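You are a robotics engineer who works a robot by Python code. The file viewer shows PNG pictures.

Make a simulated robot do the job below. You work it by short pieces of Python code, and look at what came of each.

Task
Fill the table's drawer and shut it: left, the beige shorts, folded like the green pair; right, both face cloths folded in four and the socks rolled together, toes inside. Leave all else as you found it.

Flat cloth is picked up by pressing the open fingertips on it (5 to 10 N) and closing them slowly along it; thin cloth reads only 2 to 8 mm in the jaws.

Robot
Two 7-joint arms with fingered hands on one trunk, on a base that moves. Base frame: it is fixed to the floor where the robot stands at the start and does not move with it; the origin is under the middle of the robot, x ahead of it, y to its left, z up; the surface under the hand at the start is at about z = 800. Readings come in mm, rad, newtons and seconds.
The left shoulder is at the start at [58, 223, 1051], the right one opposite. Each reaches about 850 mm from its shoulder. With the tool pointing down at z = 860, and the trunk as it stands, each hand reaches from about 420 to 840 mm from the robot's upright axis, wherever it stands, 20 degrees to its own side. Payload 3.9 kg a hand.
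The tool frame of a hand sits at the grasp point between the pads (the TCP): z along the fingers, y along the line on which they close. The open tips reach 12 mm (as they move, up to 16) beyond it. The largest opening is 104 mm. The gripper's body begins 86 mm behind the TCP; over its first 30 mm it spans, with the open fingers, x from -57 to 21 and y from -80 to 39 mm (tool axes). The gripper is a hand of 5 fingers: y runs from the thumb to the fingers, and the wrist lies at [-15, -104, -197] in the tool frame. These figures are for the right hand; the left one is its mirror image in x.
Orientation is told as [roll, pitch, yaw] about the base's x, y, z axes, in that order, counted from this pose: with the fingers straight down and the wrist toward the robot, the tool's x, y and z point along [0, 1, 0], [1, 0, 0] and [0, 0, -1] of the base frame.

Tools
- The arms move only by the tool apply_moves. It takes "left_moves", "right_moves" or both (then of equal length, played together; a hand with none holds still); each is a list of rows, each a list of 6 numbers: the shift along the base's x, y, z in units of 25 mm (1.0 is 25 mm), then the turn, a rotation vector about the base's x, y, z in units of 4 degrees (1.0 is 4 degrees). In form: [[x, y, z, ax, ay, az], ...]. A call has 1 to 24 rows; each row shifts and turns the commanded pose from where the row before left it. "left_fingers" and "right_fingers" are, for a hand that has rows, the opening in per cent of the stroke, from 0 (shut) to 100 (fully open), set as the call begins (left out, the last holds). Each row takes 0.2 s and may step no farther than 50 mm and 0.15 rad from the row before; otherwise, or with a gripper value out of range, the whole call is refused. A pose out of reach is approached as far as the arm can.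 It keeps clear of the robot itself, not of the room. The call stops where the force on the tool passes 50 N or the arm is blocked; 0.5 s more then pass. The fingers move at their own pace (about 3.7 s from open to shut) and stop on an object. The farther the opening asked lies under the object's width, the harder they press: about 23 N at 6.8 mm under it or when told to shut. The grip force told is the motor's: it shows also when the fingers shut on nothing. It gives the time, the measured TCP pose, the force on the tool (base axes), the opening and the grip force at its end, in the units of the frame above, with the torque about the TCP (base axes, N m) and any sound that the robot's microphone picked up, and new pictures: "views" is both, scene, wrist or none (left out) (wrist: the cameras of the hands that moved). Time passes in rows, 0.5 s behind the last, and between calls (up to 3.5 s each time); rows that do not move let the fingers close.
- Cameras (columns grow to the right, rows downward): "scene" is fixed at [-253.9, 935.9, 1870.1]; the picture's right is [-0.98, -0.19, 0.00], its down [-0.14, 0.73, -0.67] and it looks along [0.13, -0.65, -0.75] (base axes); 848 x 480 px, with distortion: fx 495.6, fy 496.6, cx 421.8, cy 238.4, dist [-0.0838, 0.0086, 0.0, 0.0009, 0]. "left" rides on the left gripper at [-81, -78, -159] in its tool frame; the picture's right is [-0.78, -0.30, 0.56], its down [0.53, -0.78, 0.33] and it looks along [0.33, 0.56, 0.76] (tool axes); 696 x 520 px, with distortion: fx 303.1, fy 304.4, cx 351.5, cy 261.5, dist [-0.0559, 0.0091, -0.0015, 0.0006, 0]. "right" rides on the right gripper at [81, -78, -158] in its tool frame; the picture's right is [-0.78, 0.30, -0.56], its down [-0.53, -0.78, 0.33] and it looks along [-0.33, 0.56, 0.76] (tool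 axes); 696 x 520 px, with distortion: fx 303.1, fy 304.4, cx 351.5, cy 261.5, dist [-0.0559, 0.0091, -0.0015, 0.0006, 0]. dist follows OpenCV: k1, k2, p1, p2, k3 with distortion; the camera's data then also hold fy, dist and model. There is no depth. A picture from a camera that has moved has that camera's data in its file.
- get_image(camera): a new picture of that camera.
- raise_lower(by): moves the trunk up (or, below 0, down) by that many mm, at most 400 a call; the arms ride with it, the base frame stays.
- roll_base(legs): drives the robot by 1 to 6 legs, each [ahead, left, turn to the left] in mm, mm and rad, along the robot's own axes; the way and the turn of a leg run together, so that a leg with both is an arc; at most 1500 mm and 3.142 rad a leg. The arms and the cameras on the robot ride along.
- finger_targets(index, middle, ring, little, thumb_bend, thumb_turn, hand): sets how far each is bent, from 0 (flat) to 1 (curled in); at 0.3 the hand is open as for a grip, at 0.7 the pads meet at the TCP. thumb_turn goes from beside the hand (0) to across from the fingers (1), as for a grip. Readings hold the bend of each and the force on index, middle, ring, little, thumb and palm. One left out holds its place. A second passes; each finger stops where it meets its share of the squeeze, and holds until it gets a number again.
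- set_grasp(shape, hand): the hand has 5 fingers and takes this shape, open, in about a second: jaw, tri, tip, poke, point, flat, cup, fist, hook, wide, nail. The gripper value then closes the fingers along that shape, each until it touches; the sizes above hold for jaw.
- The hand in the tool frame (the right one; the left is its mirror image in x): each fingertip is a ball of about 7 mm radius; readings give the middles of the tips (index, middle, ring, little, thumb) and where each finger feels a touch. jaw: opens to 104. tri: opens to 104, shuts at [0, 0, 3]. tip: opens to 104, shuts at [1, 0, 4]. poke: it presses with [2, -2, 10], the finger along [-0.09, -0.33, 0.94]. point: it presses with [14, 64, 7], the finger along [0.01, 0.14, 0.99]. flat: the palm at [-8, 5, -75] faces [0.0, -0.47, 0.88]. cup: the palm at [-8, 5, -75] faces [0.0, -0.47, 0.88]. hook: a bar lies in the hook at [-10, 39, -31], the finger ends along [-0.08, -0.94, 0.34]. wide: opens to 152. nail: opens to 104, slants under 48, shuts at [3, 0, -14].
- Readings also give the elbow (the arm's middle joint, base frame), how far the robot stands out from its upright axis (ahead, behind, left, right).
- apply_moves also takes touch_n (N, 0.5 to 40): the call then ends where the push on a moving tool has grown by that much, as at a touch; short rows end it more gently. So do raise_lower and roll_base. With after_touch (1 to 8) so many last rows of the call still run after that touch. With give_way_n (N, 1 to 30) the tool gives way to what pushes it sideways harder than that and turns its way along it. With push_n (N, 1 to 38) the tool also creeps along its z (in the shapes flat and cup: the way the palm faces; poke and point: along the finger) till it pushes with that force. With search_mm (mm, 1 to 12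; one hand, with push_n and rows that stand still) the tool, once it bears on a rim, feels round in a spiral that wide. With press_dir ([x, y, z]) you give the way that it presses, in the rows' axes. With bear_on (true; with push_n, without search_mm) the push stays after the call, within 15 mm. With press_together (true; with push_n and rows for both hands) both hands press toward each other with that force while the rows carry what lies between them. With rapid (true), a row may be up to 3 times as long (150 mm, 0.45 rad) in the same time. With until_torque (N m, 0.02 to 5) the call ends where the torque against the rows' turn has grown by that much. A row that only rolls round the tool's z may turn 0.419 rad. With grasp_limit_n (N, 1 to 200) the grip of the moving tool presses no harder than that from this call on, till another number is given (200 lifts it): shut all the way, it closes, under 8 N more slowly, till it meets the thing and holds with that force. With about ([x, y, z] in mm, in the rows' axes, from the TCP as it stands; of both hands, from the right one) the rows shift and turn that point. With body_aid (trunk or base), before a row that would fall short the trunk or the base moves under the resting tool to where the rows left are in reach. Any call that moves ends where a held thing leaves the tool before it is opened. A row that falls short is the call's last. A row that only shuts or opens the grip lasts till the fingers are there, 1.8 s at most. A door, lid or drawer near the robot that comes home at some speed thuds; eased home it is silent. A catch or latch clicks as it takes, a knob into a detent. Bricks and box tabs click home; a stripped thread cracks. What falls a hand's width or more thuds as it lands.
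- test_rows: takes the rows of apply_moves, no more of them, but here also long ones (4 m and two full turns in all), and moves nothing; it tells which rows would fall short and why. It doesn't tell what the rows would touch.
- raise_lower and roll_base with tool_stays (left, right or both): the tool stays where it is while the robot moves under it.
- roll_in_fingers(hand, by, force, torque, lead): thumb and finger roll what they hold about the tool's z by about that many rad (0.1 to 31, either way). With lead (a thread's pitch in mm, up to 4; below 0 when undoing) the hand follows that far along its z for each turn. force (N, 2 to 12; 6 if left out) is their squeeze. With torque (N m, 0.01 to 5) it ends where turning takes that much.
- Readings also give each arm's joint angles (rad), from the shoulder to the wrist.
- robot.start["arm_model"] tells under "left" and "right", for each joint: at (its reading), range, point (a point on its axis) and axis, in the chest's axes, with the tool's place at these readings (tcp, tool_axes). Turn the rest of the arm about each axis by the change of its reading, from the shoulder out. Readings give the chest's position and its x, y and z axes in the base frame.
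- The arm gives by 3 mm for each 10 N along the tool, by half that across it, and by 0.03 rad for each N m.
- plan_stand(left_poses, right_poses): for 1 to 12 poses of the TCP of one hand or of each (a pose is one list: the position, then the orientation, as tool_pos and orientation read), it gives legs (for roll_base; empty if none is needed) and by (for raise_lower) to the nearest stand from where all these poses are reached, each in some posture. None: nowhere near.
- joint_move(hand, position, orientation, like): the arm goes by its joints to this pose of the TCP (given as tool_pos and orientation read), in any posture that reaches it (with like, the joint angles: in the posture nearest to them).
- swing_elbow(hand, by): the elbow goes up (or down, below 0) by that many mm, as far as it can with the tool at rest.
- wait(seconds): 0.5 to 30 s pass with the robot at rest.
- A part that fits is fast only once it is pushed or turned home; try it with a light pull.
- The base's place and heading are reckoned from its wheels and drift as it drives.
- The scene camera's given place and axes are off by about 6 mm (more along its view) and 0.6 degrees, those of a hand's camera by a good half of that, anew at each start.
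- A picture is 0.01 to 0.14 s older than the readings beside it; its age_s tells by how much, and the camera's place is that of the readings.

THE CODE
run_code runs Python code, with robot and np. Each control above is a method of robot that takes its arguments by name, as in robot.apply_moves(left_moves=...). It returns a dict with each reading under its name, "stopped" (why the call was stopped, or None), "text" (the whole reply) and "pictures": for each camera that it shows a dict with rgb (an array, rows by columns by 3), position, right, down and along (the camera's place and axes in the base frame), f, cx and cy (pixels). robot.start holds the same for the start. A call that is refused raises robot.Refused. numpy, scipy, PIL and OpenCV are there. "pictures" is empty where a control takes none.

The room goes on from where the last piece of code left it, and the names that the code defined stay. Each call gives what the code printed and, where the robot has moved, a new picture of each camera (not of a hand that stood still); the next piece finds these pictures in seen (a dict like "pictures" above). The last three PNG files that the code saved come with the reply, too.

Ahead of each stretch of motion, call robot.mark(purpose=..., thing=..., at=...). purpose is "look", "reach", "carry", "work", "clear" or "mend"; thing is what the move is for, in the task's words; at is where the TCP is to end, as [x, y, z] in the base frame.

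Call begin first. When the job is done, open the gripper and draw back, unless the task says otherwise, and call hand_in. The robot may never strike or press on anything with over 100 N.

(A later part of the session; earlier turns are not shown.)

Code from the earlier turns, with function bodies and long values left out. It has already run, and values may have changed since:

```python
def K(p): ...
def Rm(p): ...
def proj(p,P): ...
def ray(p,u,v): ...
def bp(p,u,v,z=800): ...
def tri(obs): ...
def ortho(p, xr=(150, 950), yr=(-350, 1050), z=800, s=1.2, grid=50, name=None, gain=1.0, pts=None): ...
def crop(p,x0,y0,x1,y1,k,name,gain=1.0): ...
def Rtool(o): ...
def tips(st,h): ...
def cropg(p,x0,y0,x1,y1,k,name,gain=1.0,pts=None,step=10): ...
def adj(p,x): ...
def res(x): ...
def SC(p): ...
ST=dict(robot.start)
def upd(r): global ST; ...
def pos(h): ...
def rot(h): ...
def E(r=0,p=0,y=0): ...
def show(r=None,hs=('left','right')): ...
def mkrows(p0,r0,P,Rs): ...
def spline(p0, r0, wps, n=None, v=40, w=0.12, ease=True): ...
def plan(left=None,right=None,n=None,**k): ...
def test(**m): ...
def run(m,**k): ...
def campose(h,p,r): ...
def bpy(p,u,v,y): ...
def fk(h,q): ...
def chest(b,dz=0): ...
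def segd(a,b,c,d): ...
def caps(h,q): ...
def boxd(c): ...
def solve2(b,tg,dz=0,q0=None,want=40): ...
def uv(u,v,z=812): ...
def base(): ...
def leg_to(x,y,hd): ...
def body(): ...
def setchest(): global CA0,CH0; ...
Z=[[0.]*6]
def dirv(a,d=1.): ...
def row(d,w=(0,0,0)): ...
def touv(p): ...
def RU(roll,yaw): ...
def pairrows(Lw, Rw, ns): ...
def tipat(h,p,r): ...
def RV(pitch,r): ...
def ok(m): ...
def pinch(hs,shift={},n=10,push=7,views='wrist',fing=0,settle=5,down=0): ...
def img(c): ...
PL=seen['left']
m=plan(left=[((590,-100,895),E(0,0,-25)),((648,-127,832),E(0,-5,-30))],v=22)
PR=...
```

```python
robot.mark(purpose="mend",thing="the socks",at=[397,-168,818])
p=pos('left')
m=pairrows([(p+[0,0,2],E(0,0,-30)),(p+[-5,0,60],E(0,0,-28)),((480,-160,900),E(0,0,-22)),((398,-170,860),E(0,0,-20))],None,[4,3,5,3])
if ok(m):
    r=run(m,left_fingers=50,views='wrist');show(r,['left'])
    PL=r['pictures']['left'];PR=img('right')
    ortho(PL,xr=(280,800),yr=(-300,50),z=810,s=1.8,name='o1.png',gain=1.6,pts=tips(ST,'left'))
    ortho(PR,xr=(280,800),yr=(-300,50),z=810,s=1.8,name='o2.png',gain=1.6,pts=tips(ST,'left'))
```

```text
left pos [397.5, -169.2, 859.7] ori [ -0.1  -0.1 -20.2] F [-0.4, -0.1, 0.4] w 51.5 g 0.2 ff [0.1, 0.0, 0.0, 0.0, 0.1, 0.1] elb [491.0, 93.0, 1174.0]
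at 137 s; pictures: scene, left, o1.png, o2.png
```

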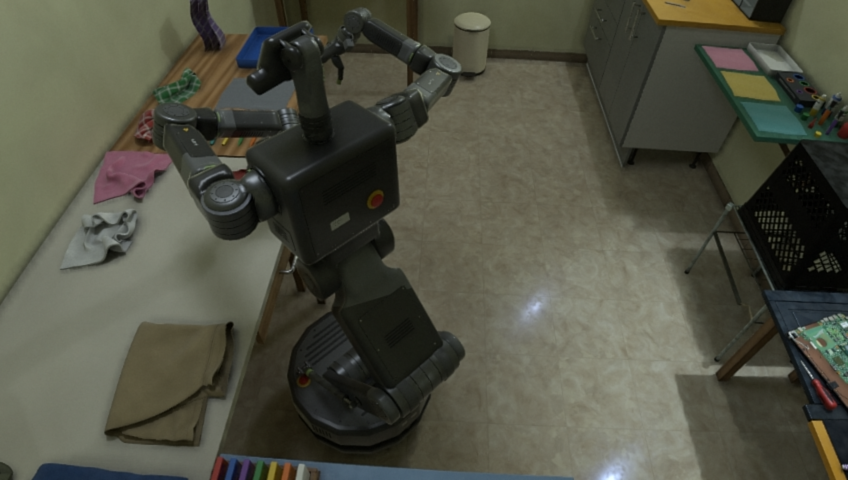

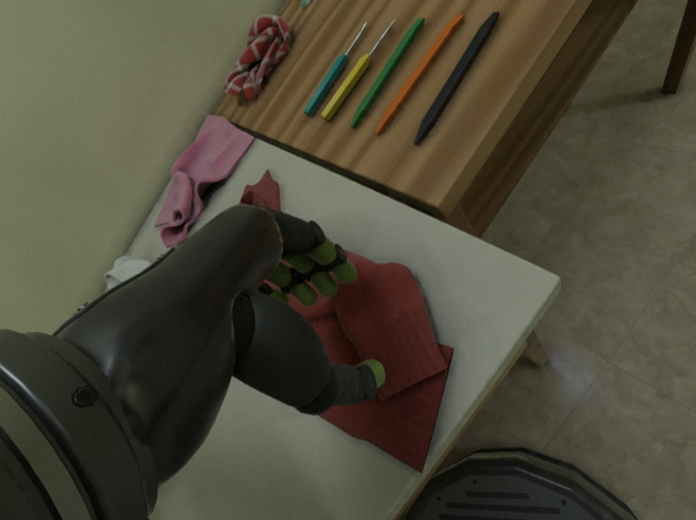

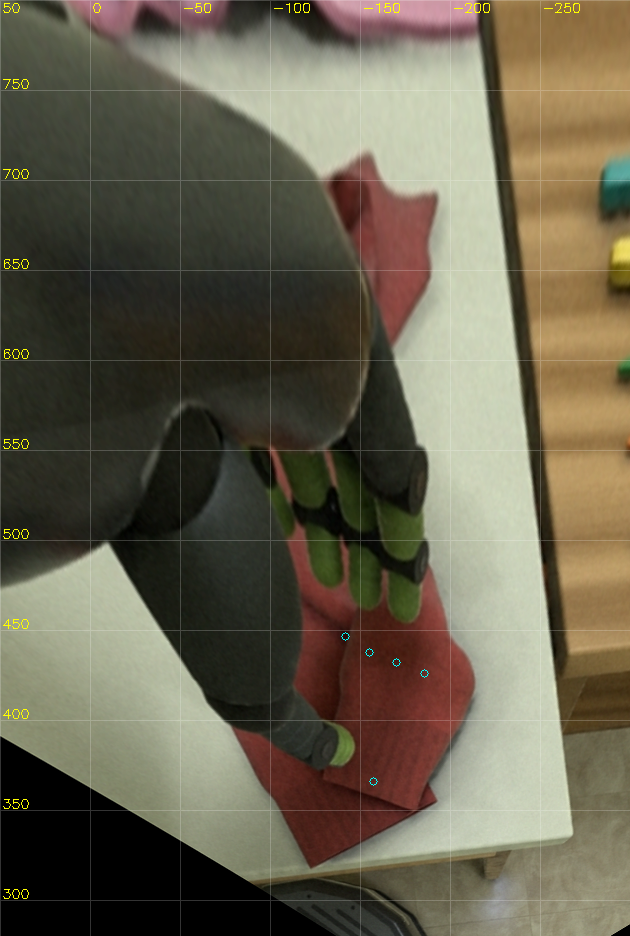

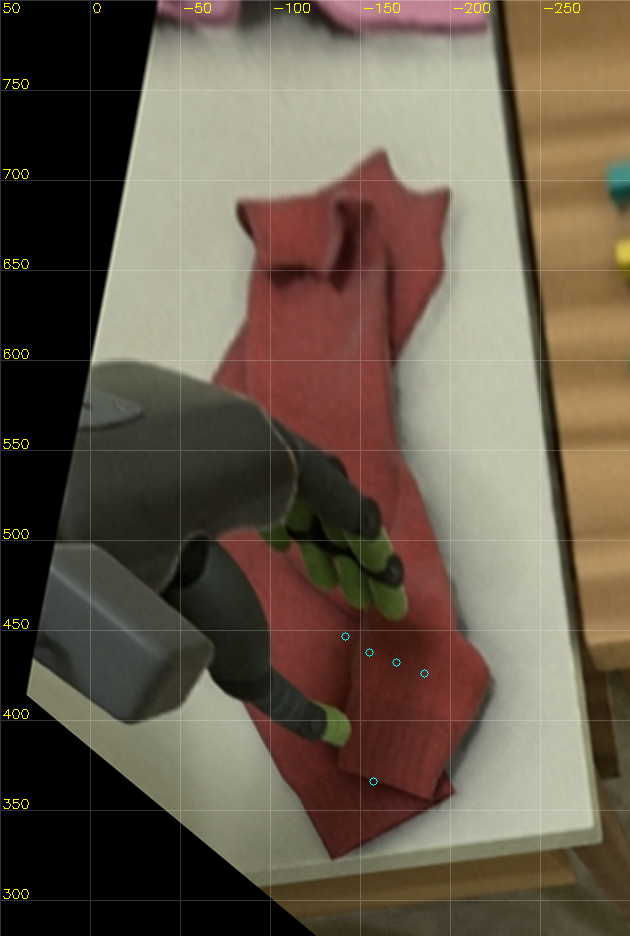

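```python
m=plan(left=[((396,-170,835),E(0,0,-20)),((396,-170,817.5),E(0,0,-20))],n=5)
r=run(m,touch_n=3);show(r,['left'])
r=upd(robot.apply_moves(left_moves=Z+[row(dirv(-20,1.2))]*10+Z*2,left_fingers=0,views='wrist'));show(r,['left'])
p=pos('left')
r=run(plan(left=[(p+[8,0,45],E(0,0,-30))],n=3),views='wrist');show(r,['left'])
PR=img('right');crop(PR,0,0,330,220,3.5,'c0.png',1.8)
```

```text
left pos [395.9, -170.3, 817.5] ori [  0.1   0.  -19.7] F [-0.3, 0.3, 0.4] w 51.5 g 0.1 ff [0.1, 0.0, 0.0, 0.0, 0.0, 0.1] elb [492.0, 98.0, 1112.0]
left pos [407.2, -174.5, 817.8] ori [  0.    0.  -19.7] F [0.1, -0.1, 0.6] w 0.0 g 23.5 ff [0.1, 0.1, 0.1, 0.0, 0.0, 0.1] elb [495.0, 105.0, 1102.0]
left pos [415.5, -173.9, 862.6] ori [  0.3   0.  -29.8] F [-0.2, 0.1, -0.2] w 0.0 g 23.6 ff [0.1, 0.1, 0.1, 0.0, 0.0, 0.0] elb [515.0, 124.0, 1132.0]
at 144 s; pictures: scene, left, c0.png
```

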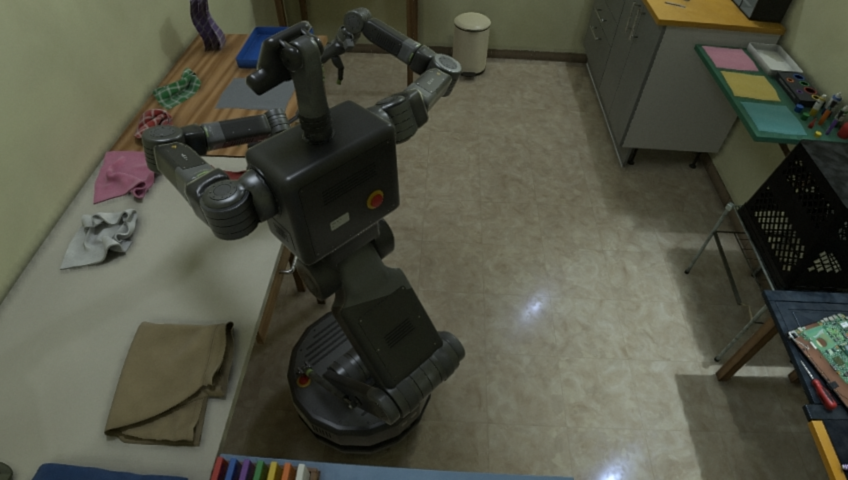

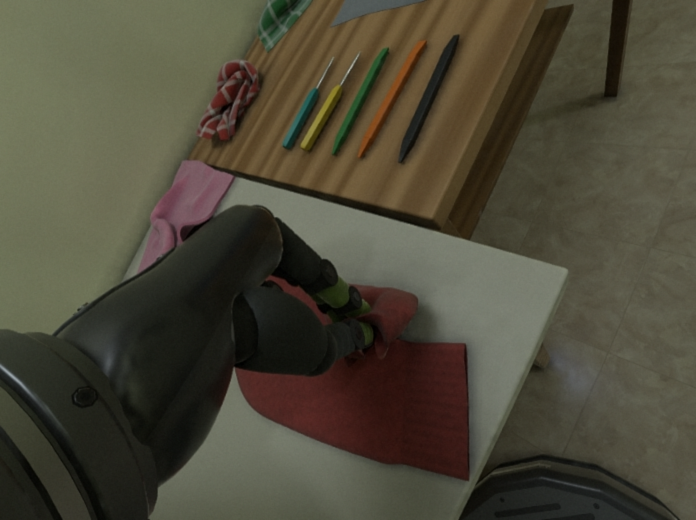

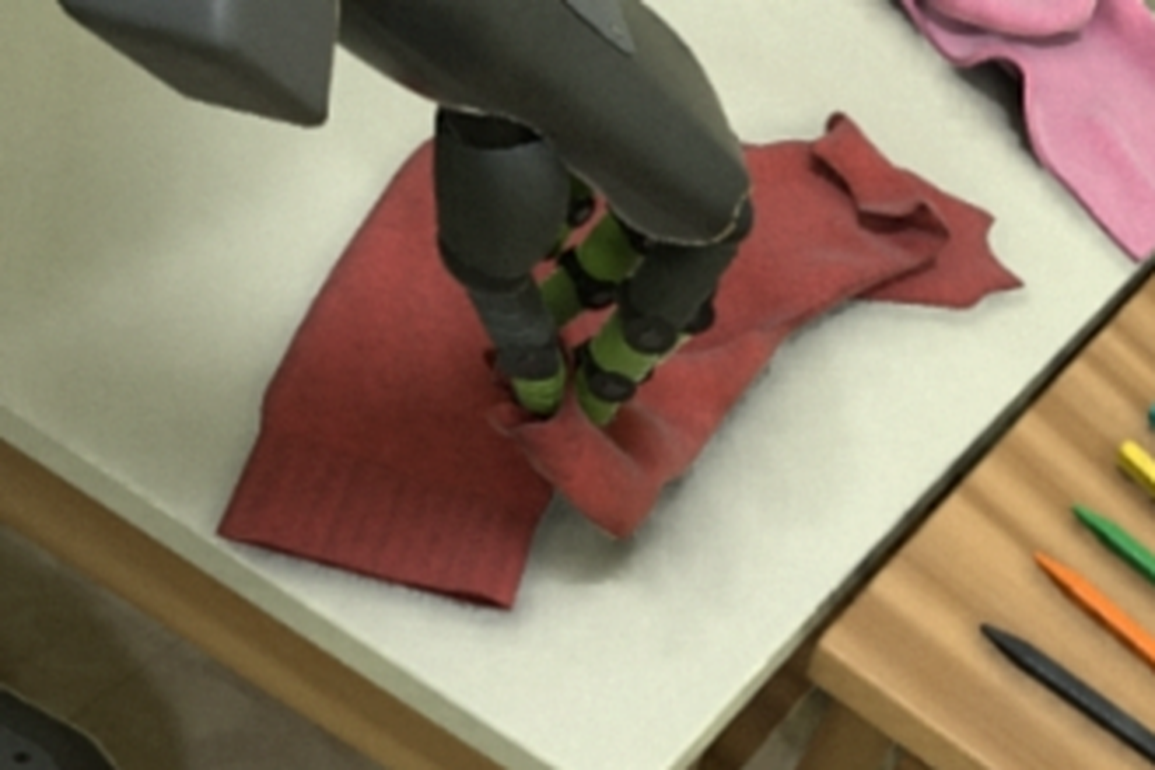

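```python
m=plan(left=[((455,-150,915),E(0,0,-85)),((450,-105,915),E(0,0,-150)),((425,-85,885),E(0,0,-172))],v=25,w=.13)
if ok(m):
    r=run(m,views='wrist');show(r,['left'])
    PR=img('right');crop(PR,0,0,330,220,3.5,'c0.png',1.8);ortho(PR,xr=(280,800),yr=(-300,50),z=808,s=1.8,name='o2.png',gain=1.6)
```

```text
left pos [425.0, -86.3, 885.5] ori [-5.000e-01 -1.000e-01 -1.722e+02] F [0.2, 0.1, -0.2] w 0.0 g 23.4 ff [0.1, 0.0, 0.0, 0.1, 0.0, 0.0] elb [557.0, 214.0, 1114.0]
at 153 s; pictures: scene, left, c0.png, o2.png
```

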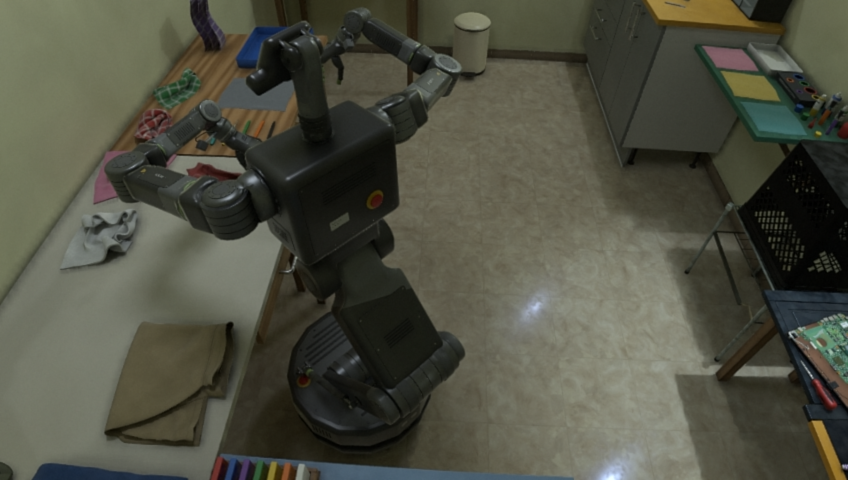

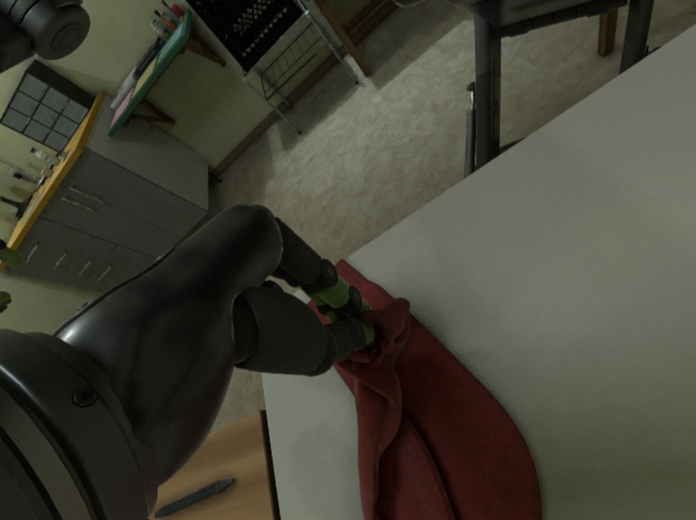

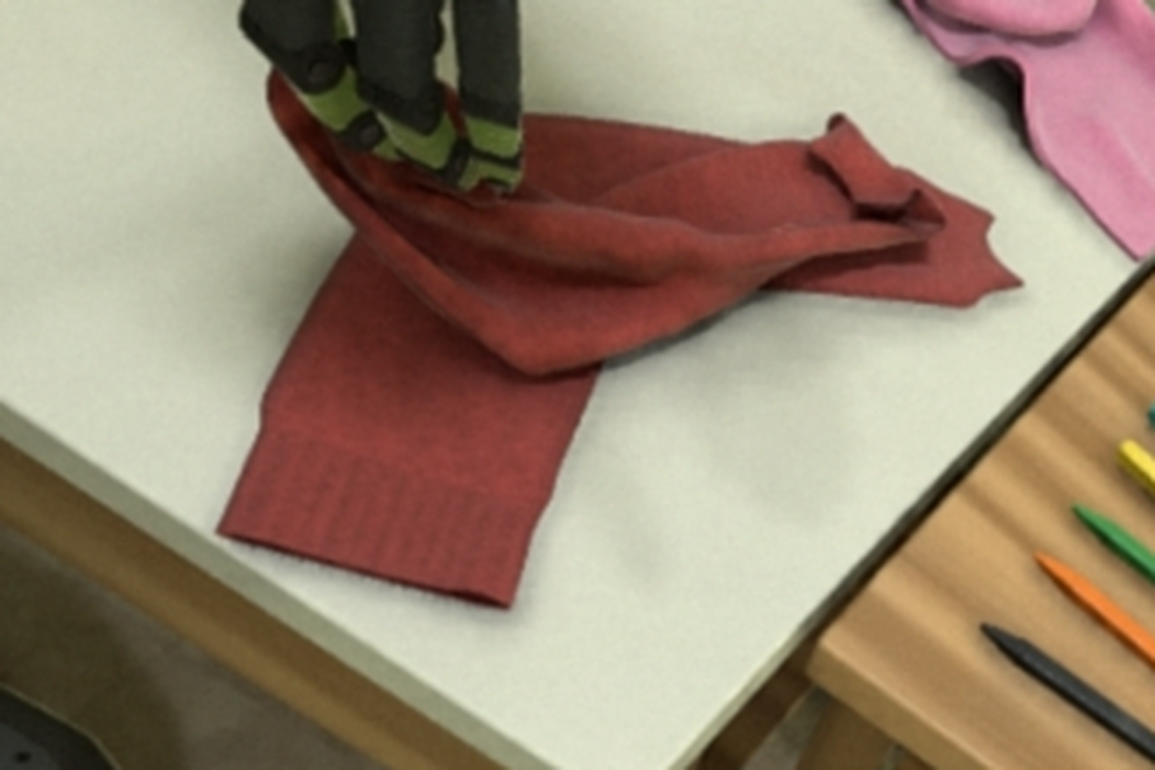

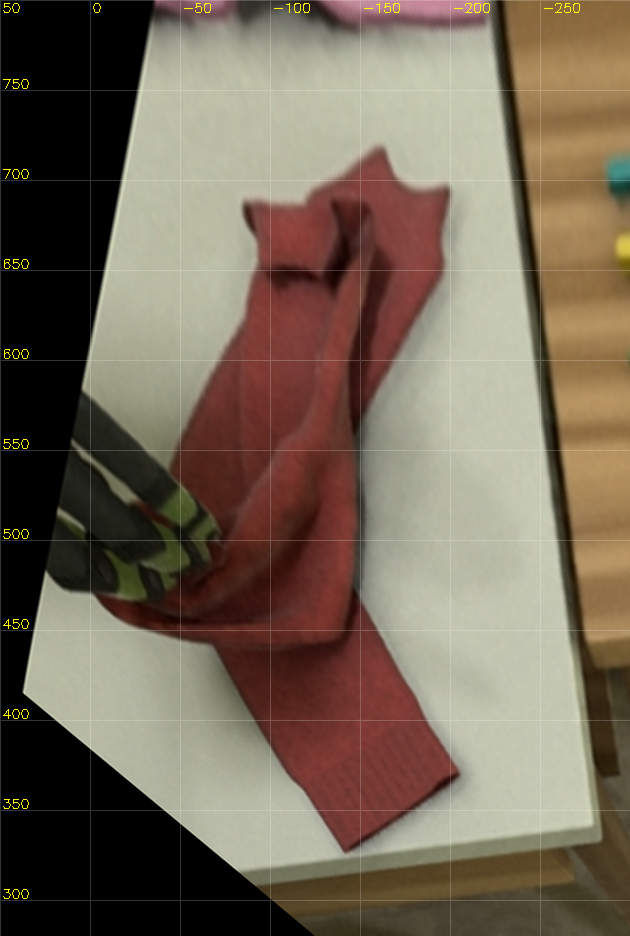

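```python
m=plan(left=[((432,-140,905),E(0,0,-160)),((418,-205,862),E(0,0,-140))],v=20,w=.13)
if ok(m):
    r=run(m,views='wrist');show(r,['left'])
    PR=img('right');crop(PR,0,0,330,220,3.5,'c0.png',1.8);ortho(PR,xr=(280,800),yr=(-300,50),z=808,s=1.8,name='o2.png',gain=1.6)
```

```text
left pos [418.0, -205.2, 861.9] ori [ 0.000e+00  1.000e-01 -1.401e+02] F [-0.1, 0.5, 0.0] w 0.0 g 23.5 ff [0.0, 0.0, 0.1, 0.1, 0.0, 0.1] elb [529.0, 151.0, 1110.0]
at 155 s; pictures: scene, left, c0.png, o2.png
```

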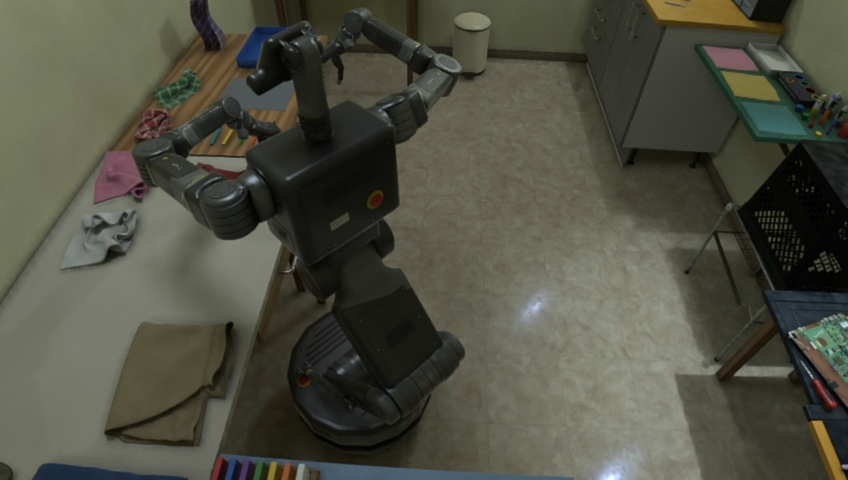

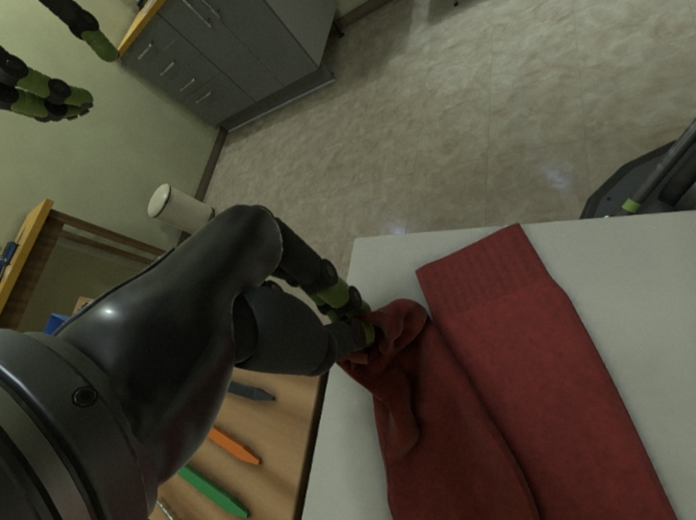

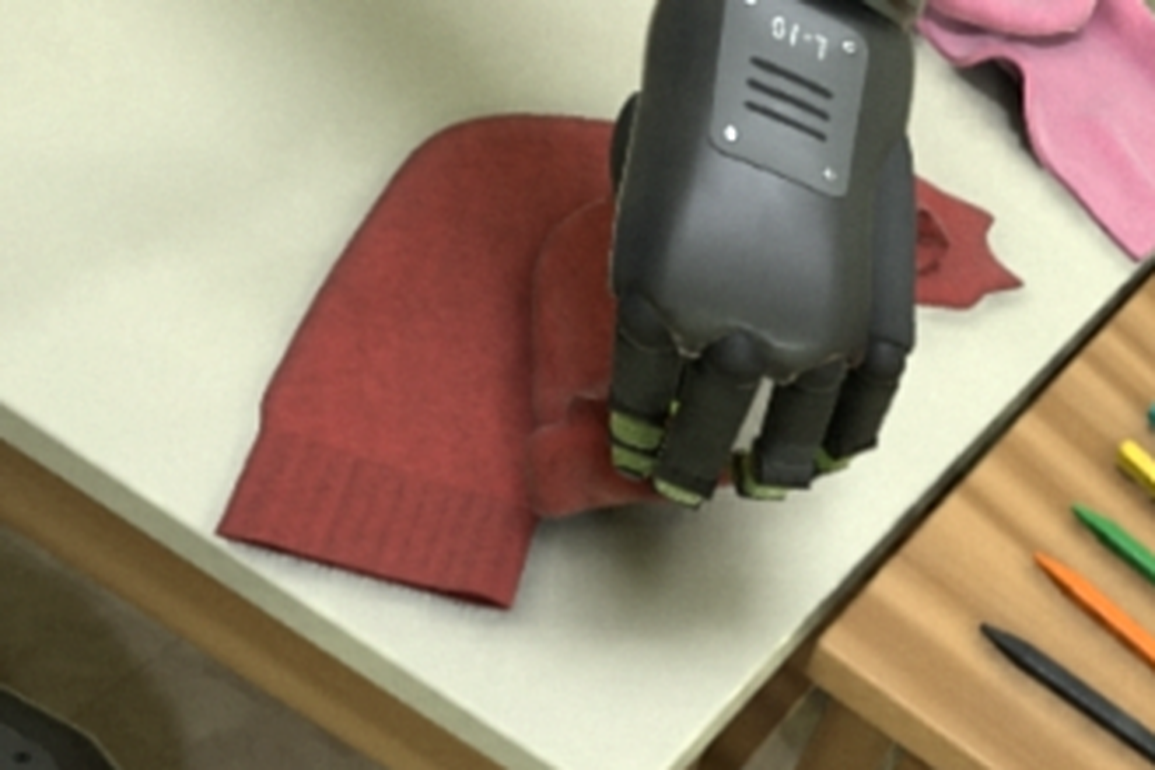

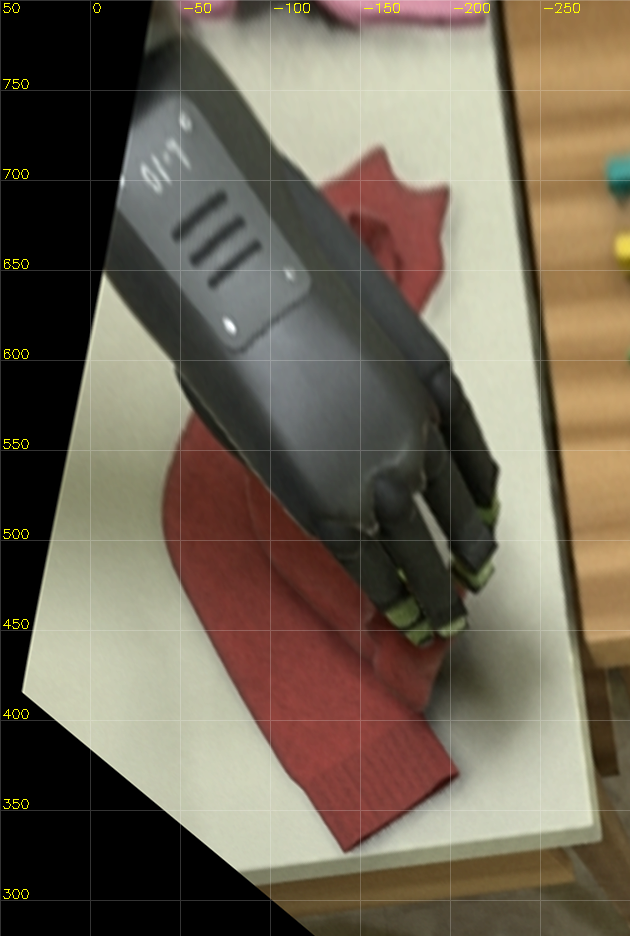

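```python
r=run(plan(left=[((404,-196,830),E(0,0,-143))],n=3))
p=pos('left');d=dirv(-143)
m=pairrows([(p,None),(p+d*15+[0,0,-6],None),(p+d*70+[0,0,-8],None),(p+d*72+[0,0,25],None),((455,-190,915),E(0,0,-100))],None,[4,2,5,2,7])
if ok(m):
    r=run(m,left_fingers=40,views='wrist');show(r,['left'])
    PR=img('right');crop(PR,0,0,330,220,3.5,'c0.png',1.8);ortho(r['pictures']['left'],xr=(280,800),yr=(-300,50),z=808,s=1.8,name='o1.png',gain=1.6)
```

```text
left pos [456.2, -189.3, 915.0] ori [ -0.1   0.1 -99.9] F [0.0, 0.2, -0.3] w 42.3 g 0.0 ff [0.1, 0.0, 0.1, 0.0, 0.0, 0.0] elb [551.0, 196.0, 1201.0]
at 161 s; pictures: scene, left, c0.png, o1.png
```

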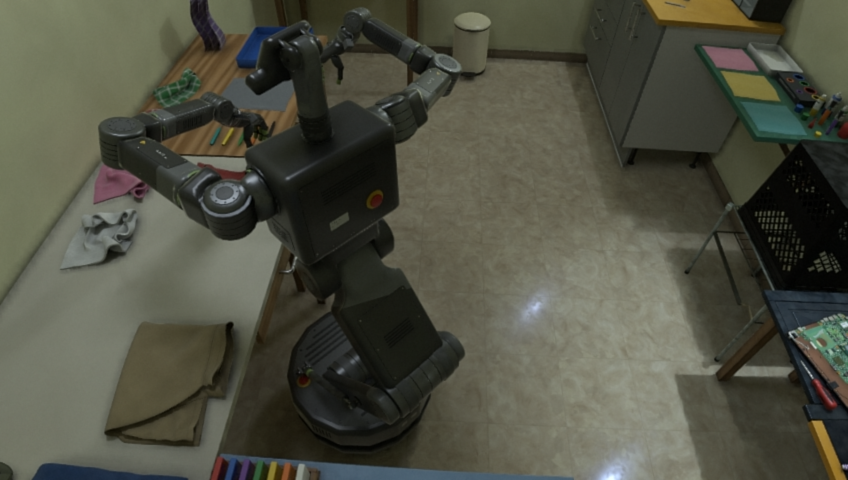

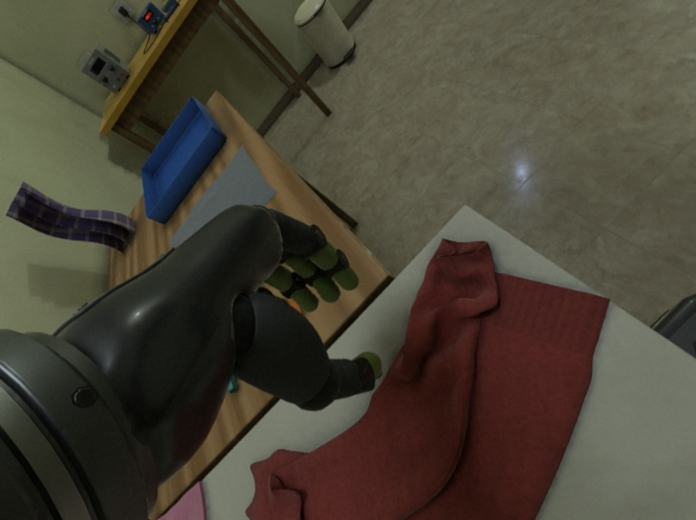

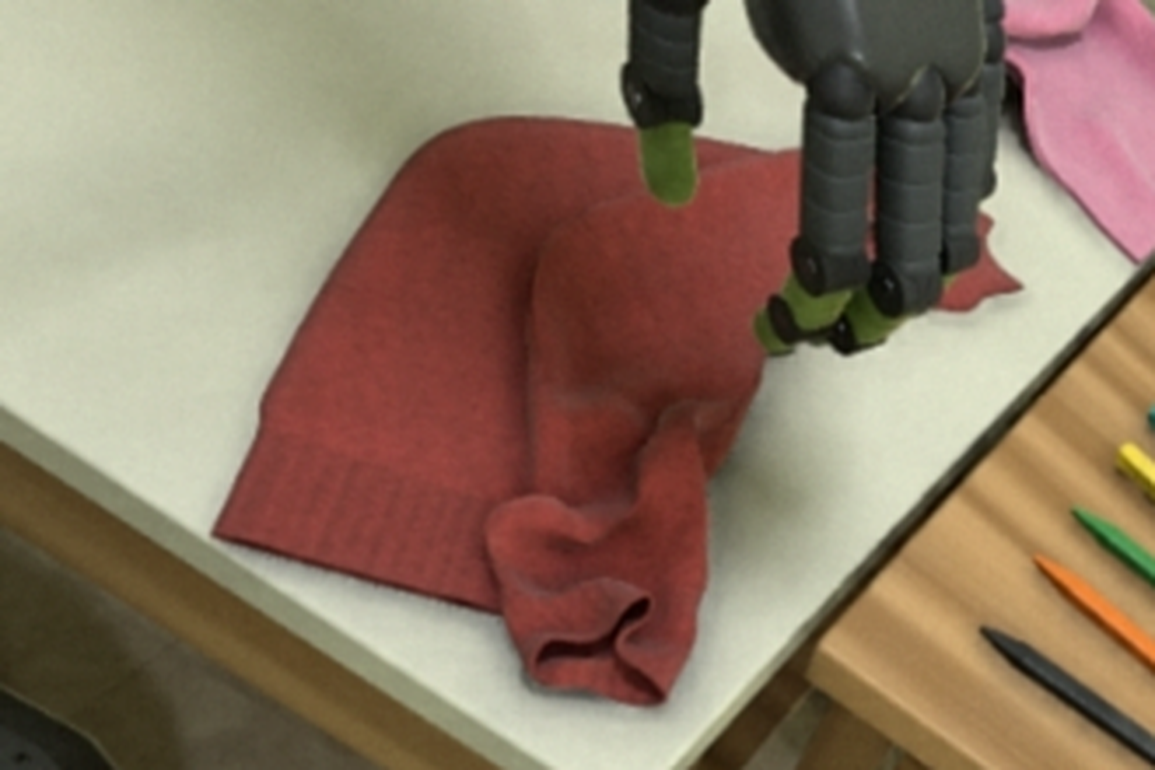

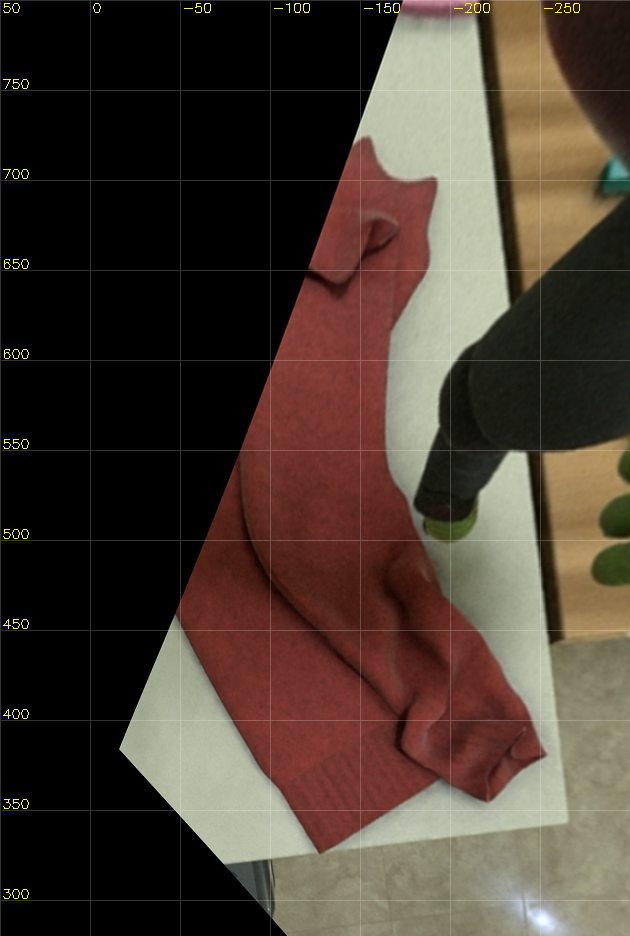

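```python
robot.mark(purpose="work",thing="the socks",at=[433,-122,818])
m=plan(left=[((452,-186,850),E(0,0,-150)),((450,-184,815),E(0,0,-153))],n=10)
if ok(m):
    r=run(m,left_fingers=100);show(r,['left'])
    r=run(plan(left=[((442,-154,816.5),E(0,0,-160)),((433,-120,818),E(0,0,-167))],n=8,ease=False),views='wrist');show(r,['left'])
    ortho(r['pictures']['left'],xr=(280,800),yr=(-300,50),z=808,s=1.8,name='o1.png',gain=1.6)
    PR=img('right');crop(PR,0,0,330,220,3.5,'c0.png',1.8)
```

```text
left pos [449.6, -184.6, 814.2] ori [-1.000e-01  1.000e-01 -1.529e+02] F [0.3, -0.1, 0.3] w 98.8 g 0.0 ff [0.0, 0.0, 0.0, 0.0, 0.0, 0.1] elb [518.0, 146.0, 1077.0]
left pos [433.1, -119.4, 818.8] ori [   0.4    0.  -166.8] F [0.3, 0.3, -0.2] w 99.0 g 0.1 ff [0.0, 0.1, 0.1, 0.1, 0.0, 0.0] elb [541.0, 189.0, 1082.0]
at 166 s; pictures: scene, left, o1.png, c0.png
```

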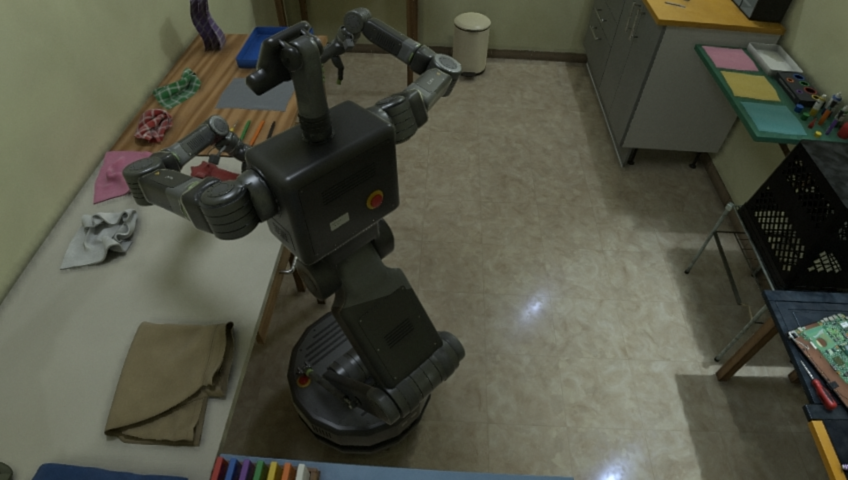

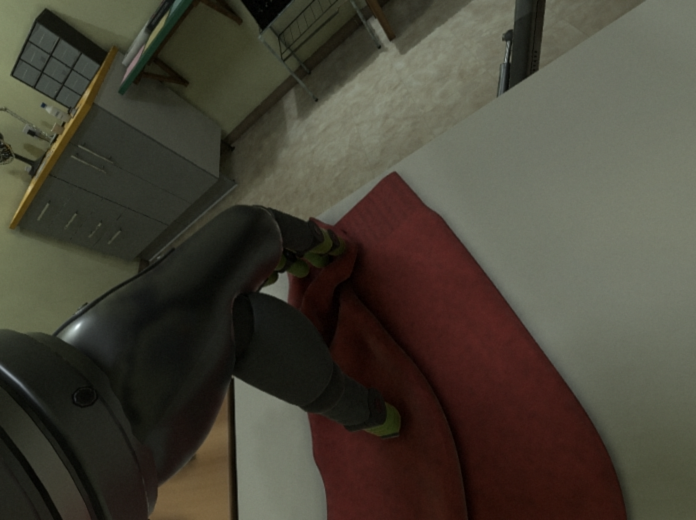

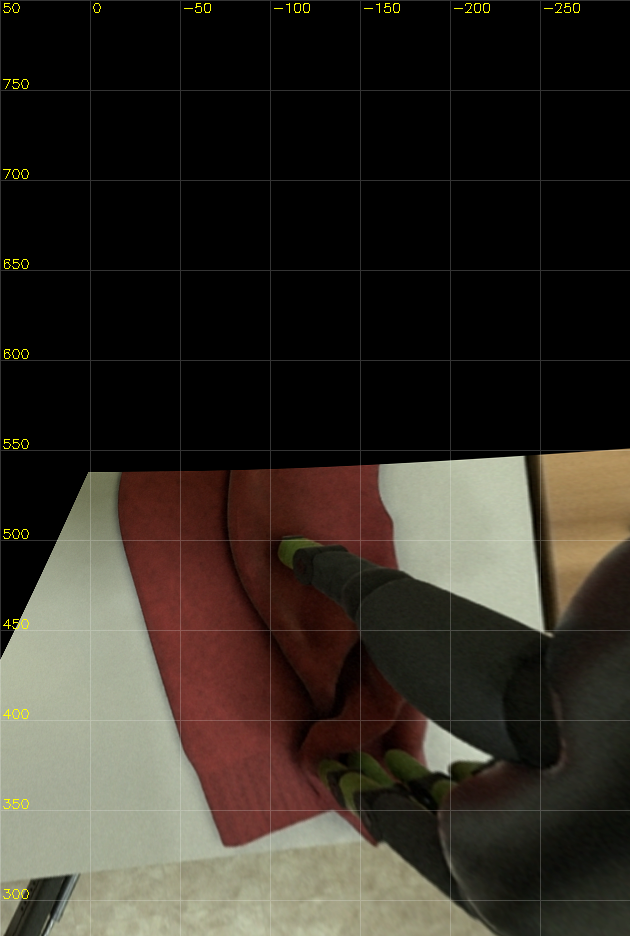

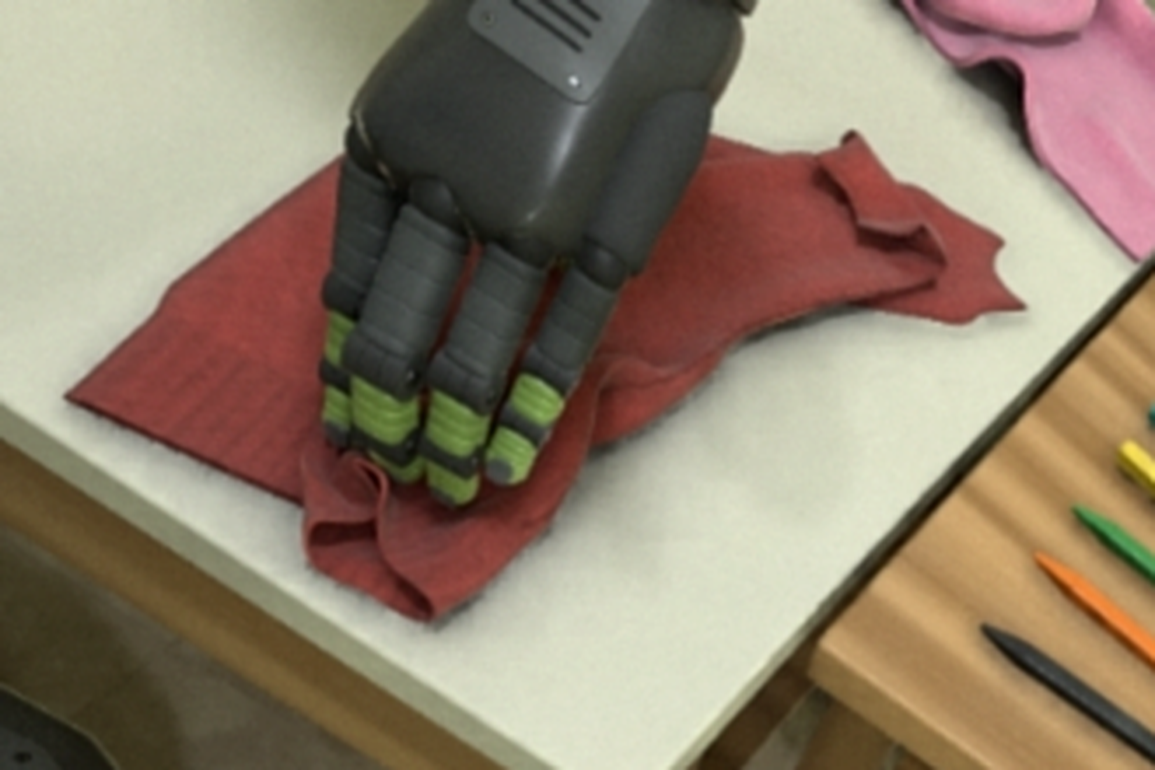

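```python
robot.mark(purpose="work",thing="the socks",at=[455,-126,813])
m=pairrows([(pos('left')+[2,0,30],E(0,0,-160)),((452,-105,852),E(0,0,-108)),((456,-103,824),E(0,0,-101))],None,[2,7,3])
if ok(m):
    r=run(m,views='wrist');show(r,['left'])
    ortho(r['pictures']['left'],xr=(280,800),yr=(-300,50),z=806,s=1.8,name='o1.png',gain=1.6,pts=tips(ST,'left'))
```

```text
left pos [455.7, -103.5, 823.6] ori [-5.000e-01 -1.000e-01 -1.009e+02] F [0.2, 0.3, 0.1] w 99.0 g 0.0 ff [0.0, 0.0, 0.1, 0.1, 0.0, 0.1] elb [571.0, 268.0, 1136.0]
at 169 s; pictures: scene, left, o1.png
```

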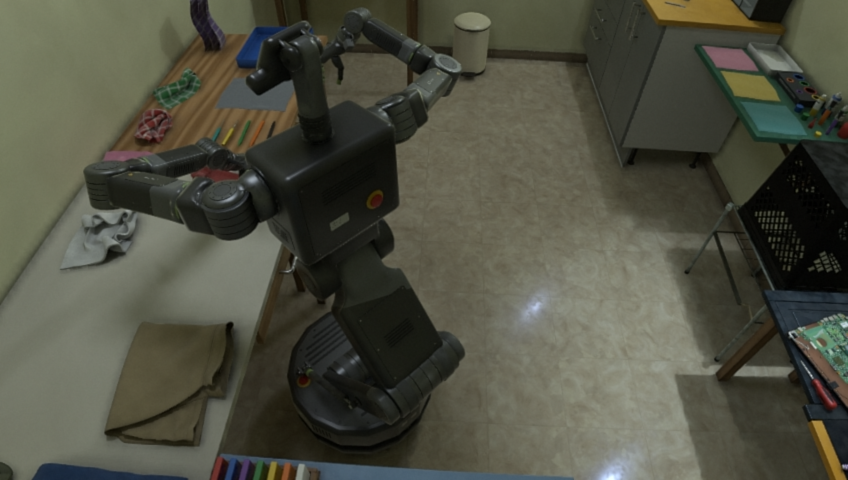

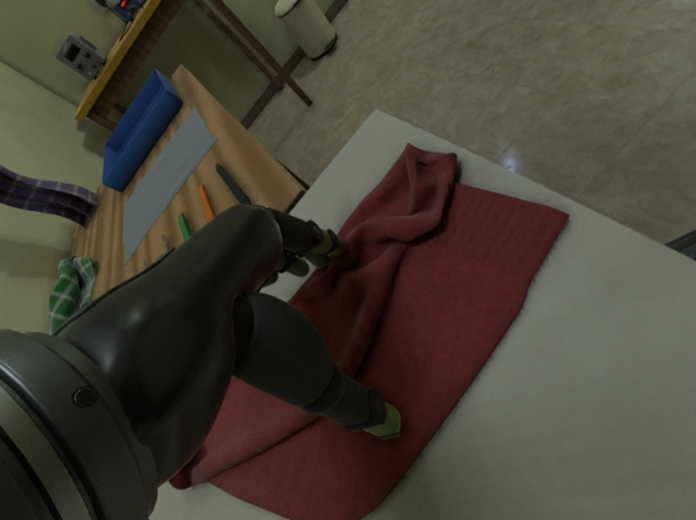

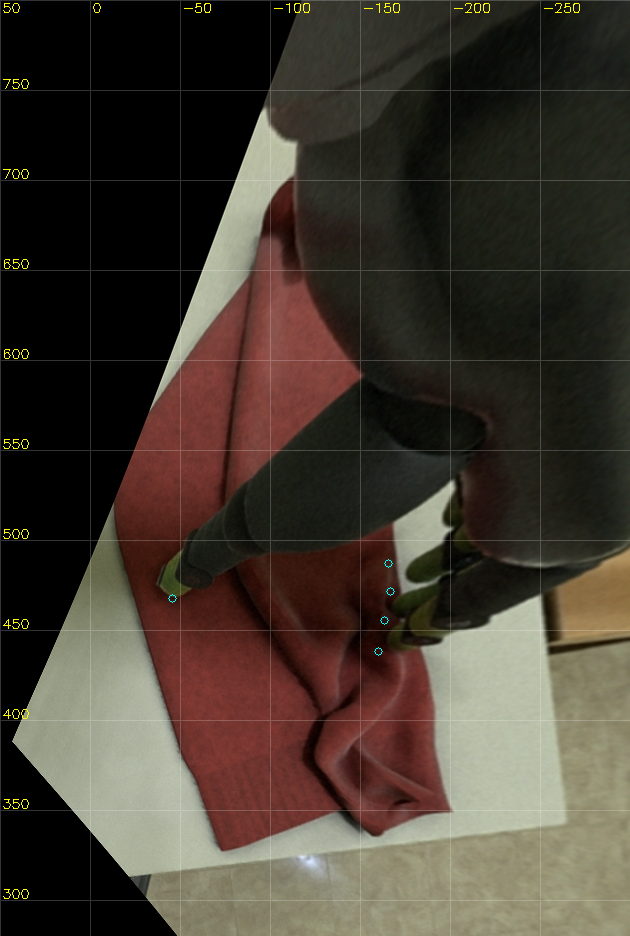

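```python
r=upd(robot.apply_moves(left_moves=[row((1,1.5,-4))]*2+Z*4,push_n=4,press_dir=[0,0,-1]));show(r,['left'])
r=upd(robot.apply_moves(left_moves=Z+[row(dirv(-101,2.8))]*9+Z*2,left_fingers=48,push_n=4,press_dir=[0,0,-1]));show(r,['left'])
robot.mark(purpose="reach",thing="the socks",at=[680,-150,820])
m=pairrows([(pos('left')+[0,0,35],None),((560,-110,915),E(0,0,-60)),((665,-135,905),E(0,0,-30))],None,[2,6,5])
if ok(m):
    r=run(m,views='wrist');show(r,['left'])
    ortho(r['pictures']['left'],xr=(280,800),yr=(-300,50),z=808,s=1.8,name='o1.png',gain=1.6)
    PR=img('right');crop(PR,0,0,330,220,3.5,'c0.png',1.8);ortho(PR,xr=(280,800),yr=(-300,50),z=808,s=1.8,name='o2.png',gain=1.6)
```

```text
left pos [457.8, -100.6, 812.1] ori [  -0.3   -0.6 -101. ] F [0.3, 0.4, 3.5] w 99.0 g 0.0 ff [0.0, 0.1, 0.0, 0.0, 0.0, 0.1] elb [571.0, 270.0, 1128.0]
left pos [452.7, -124.3, 814.3] ori [  -0.5   -0.4 -101.1] F [0.0, 1.2, 3.7] w 50.3 g 0.0 ff [0.0, 0.0, 0.1, 0.0, 0.1, 0.0] elb [567.0, 248.0, 1126.0]
left pos [664.9, -135.3, 903.1] ori [  0.4   0.2 -30. ] F [-0.3, 0.1, -0.1] w 50.0 g 0.0 ff [0.0, 0.0, 0.1, 0.1, 0.0, 0.0] elb [564.0, 227.0, 1164.0]
at 177 s; pictures: scene, left, o1.png, c0.png, o2.png
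```

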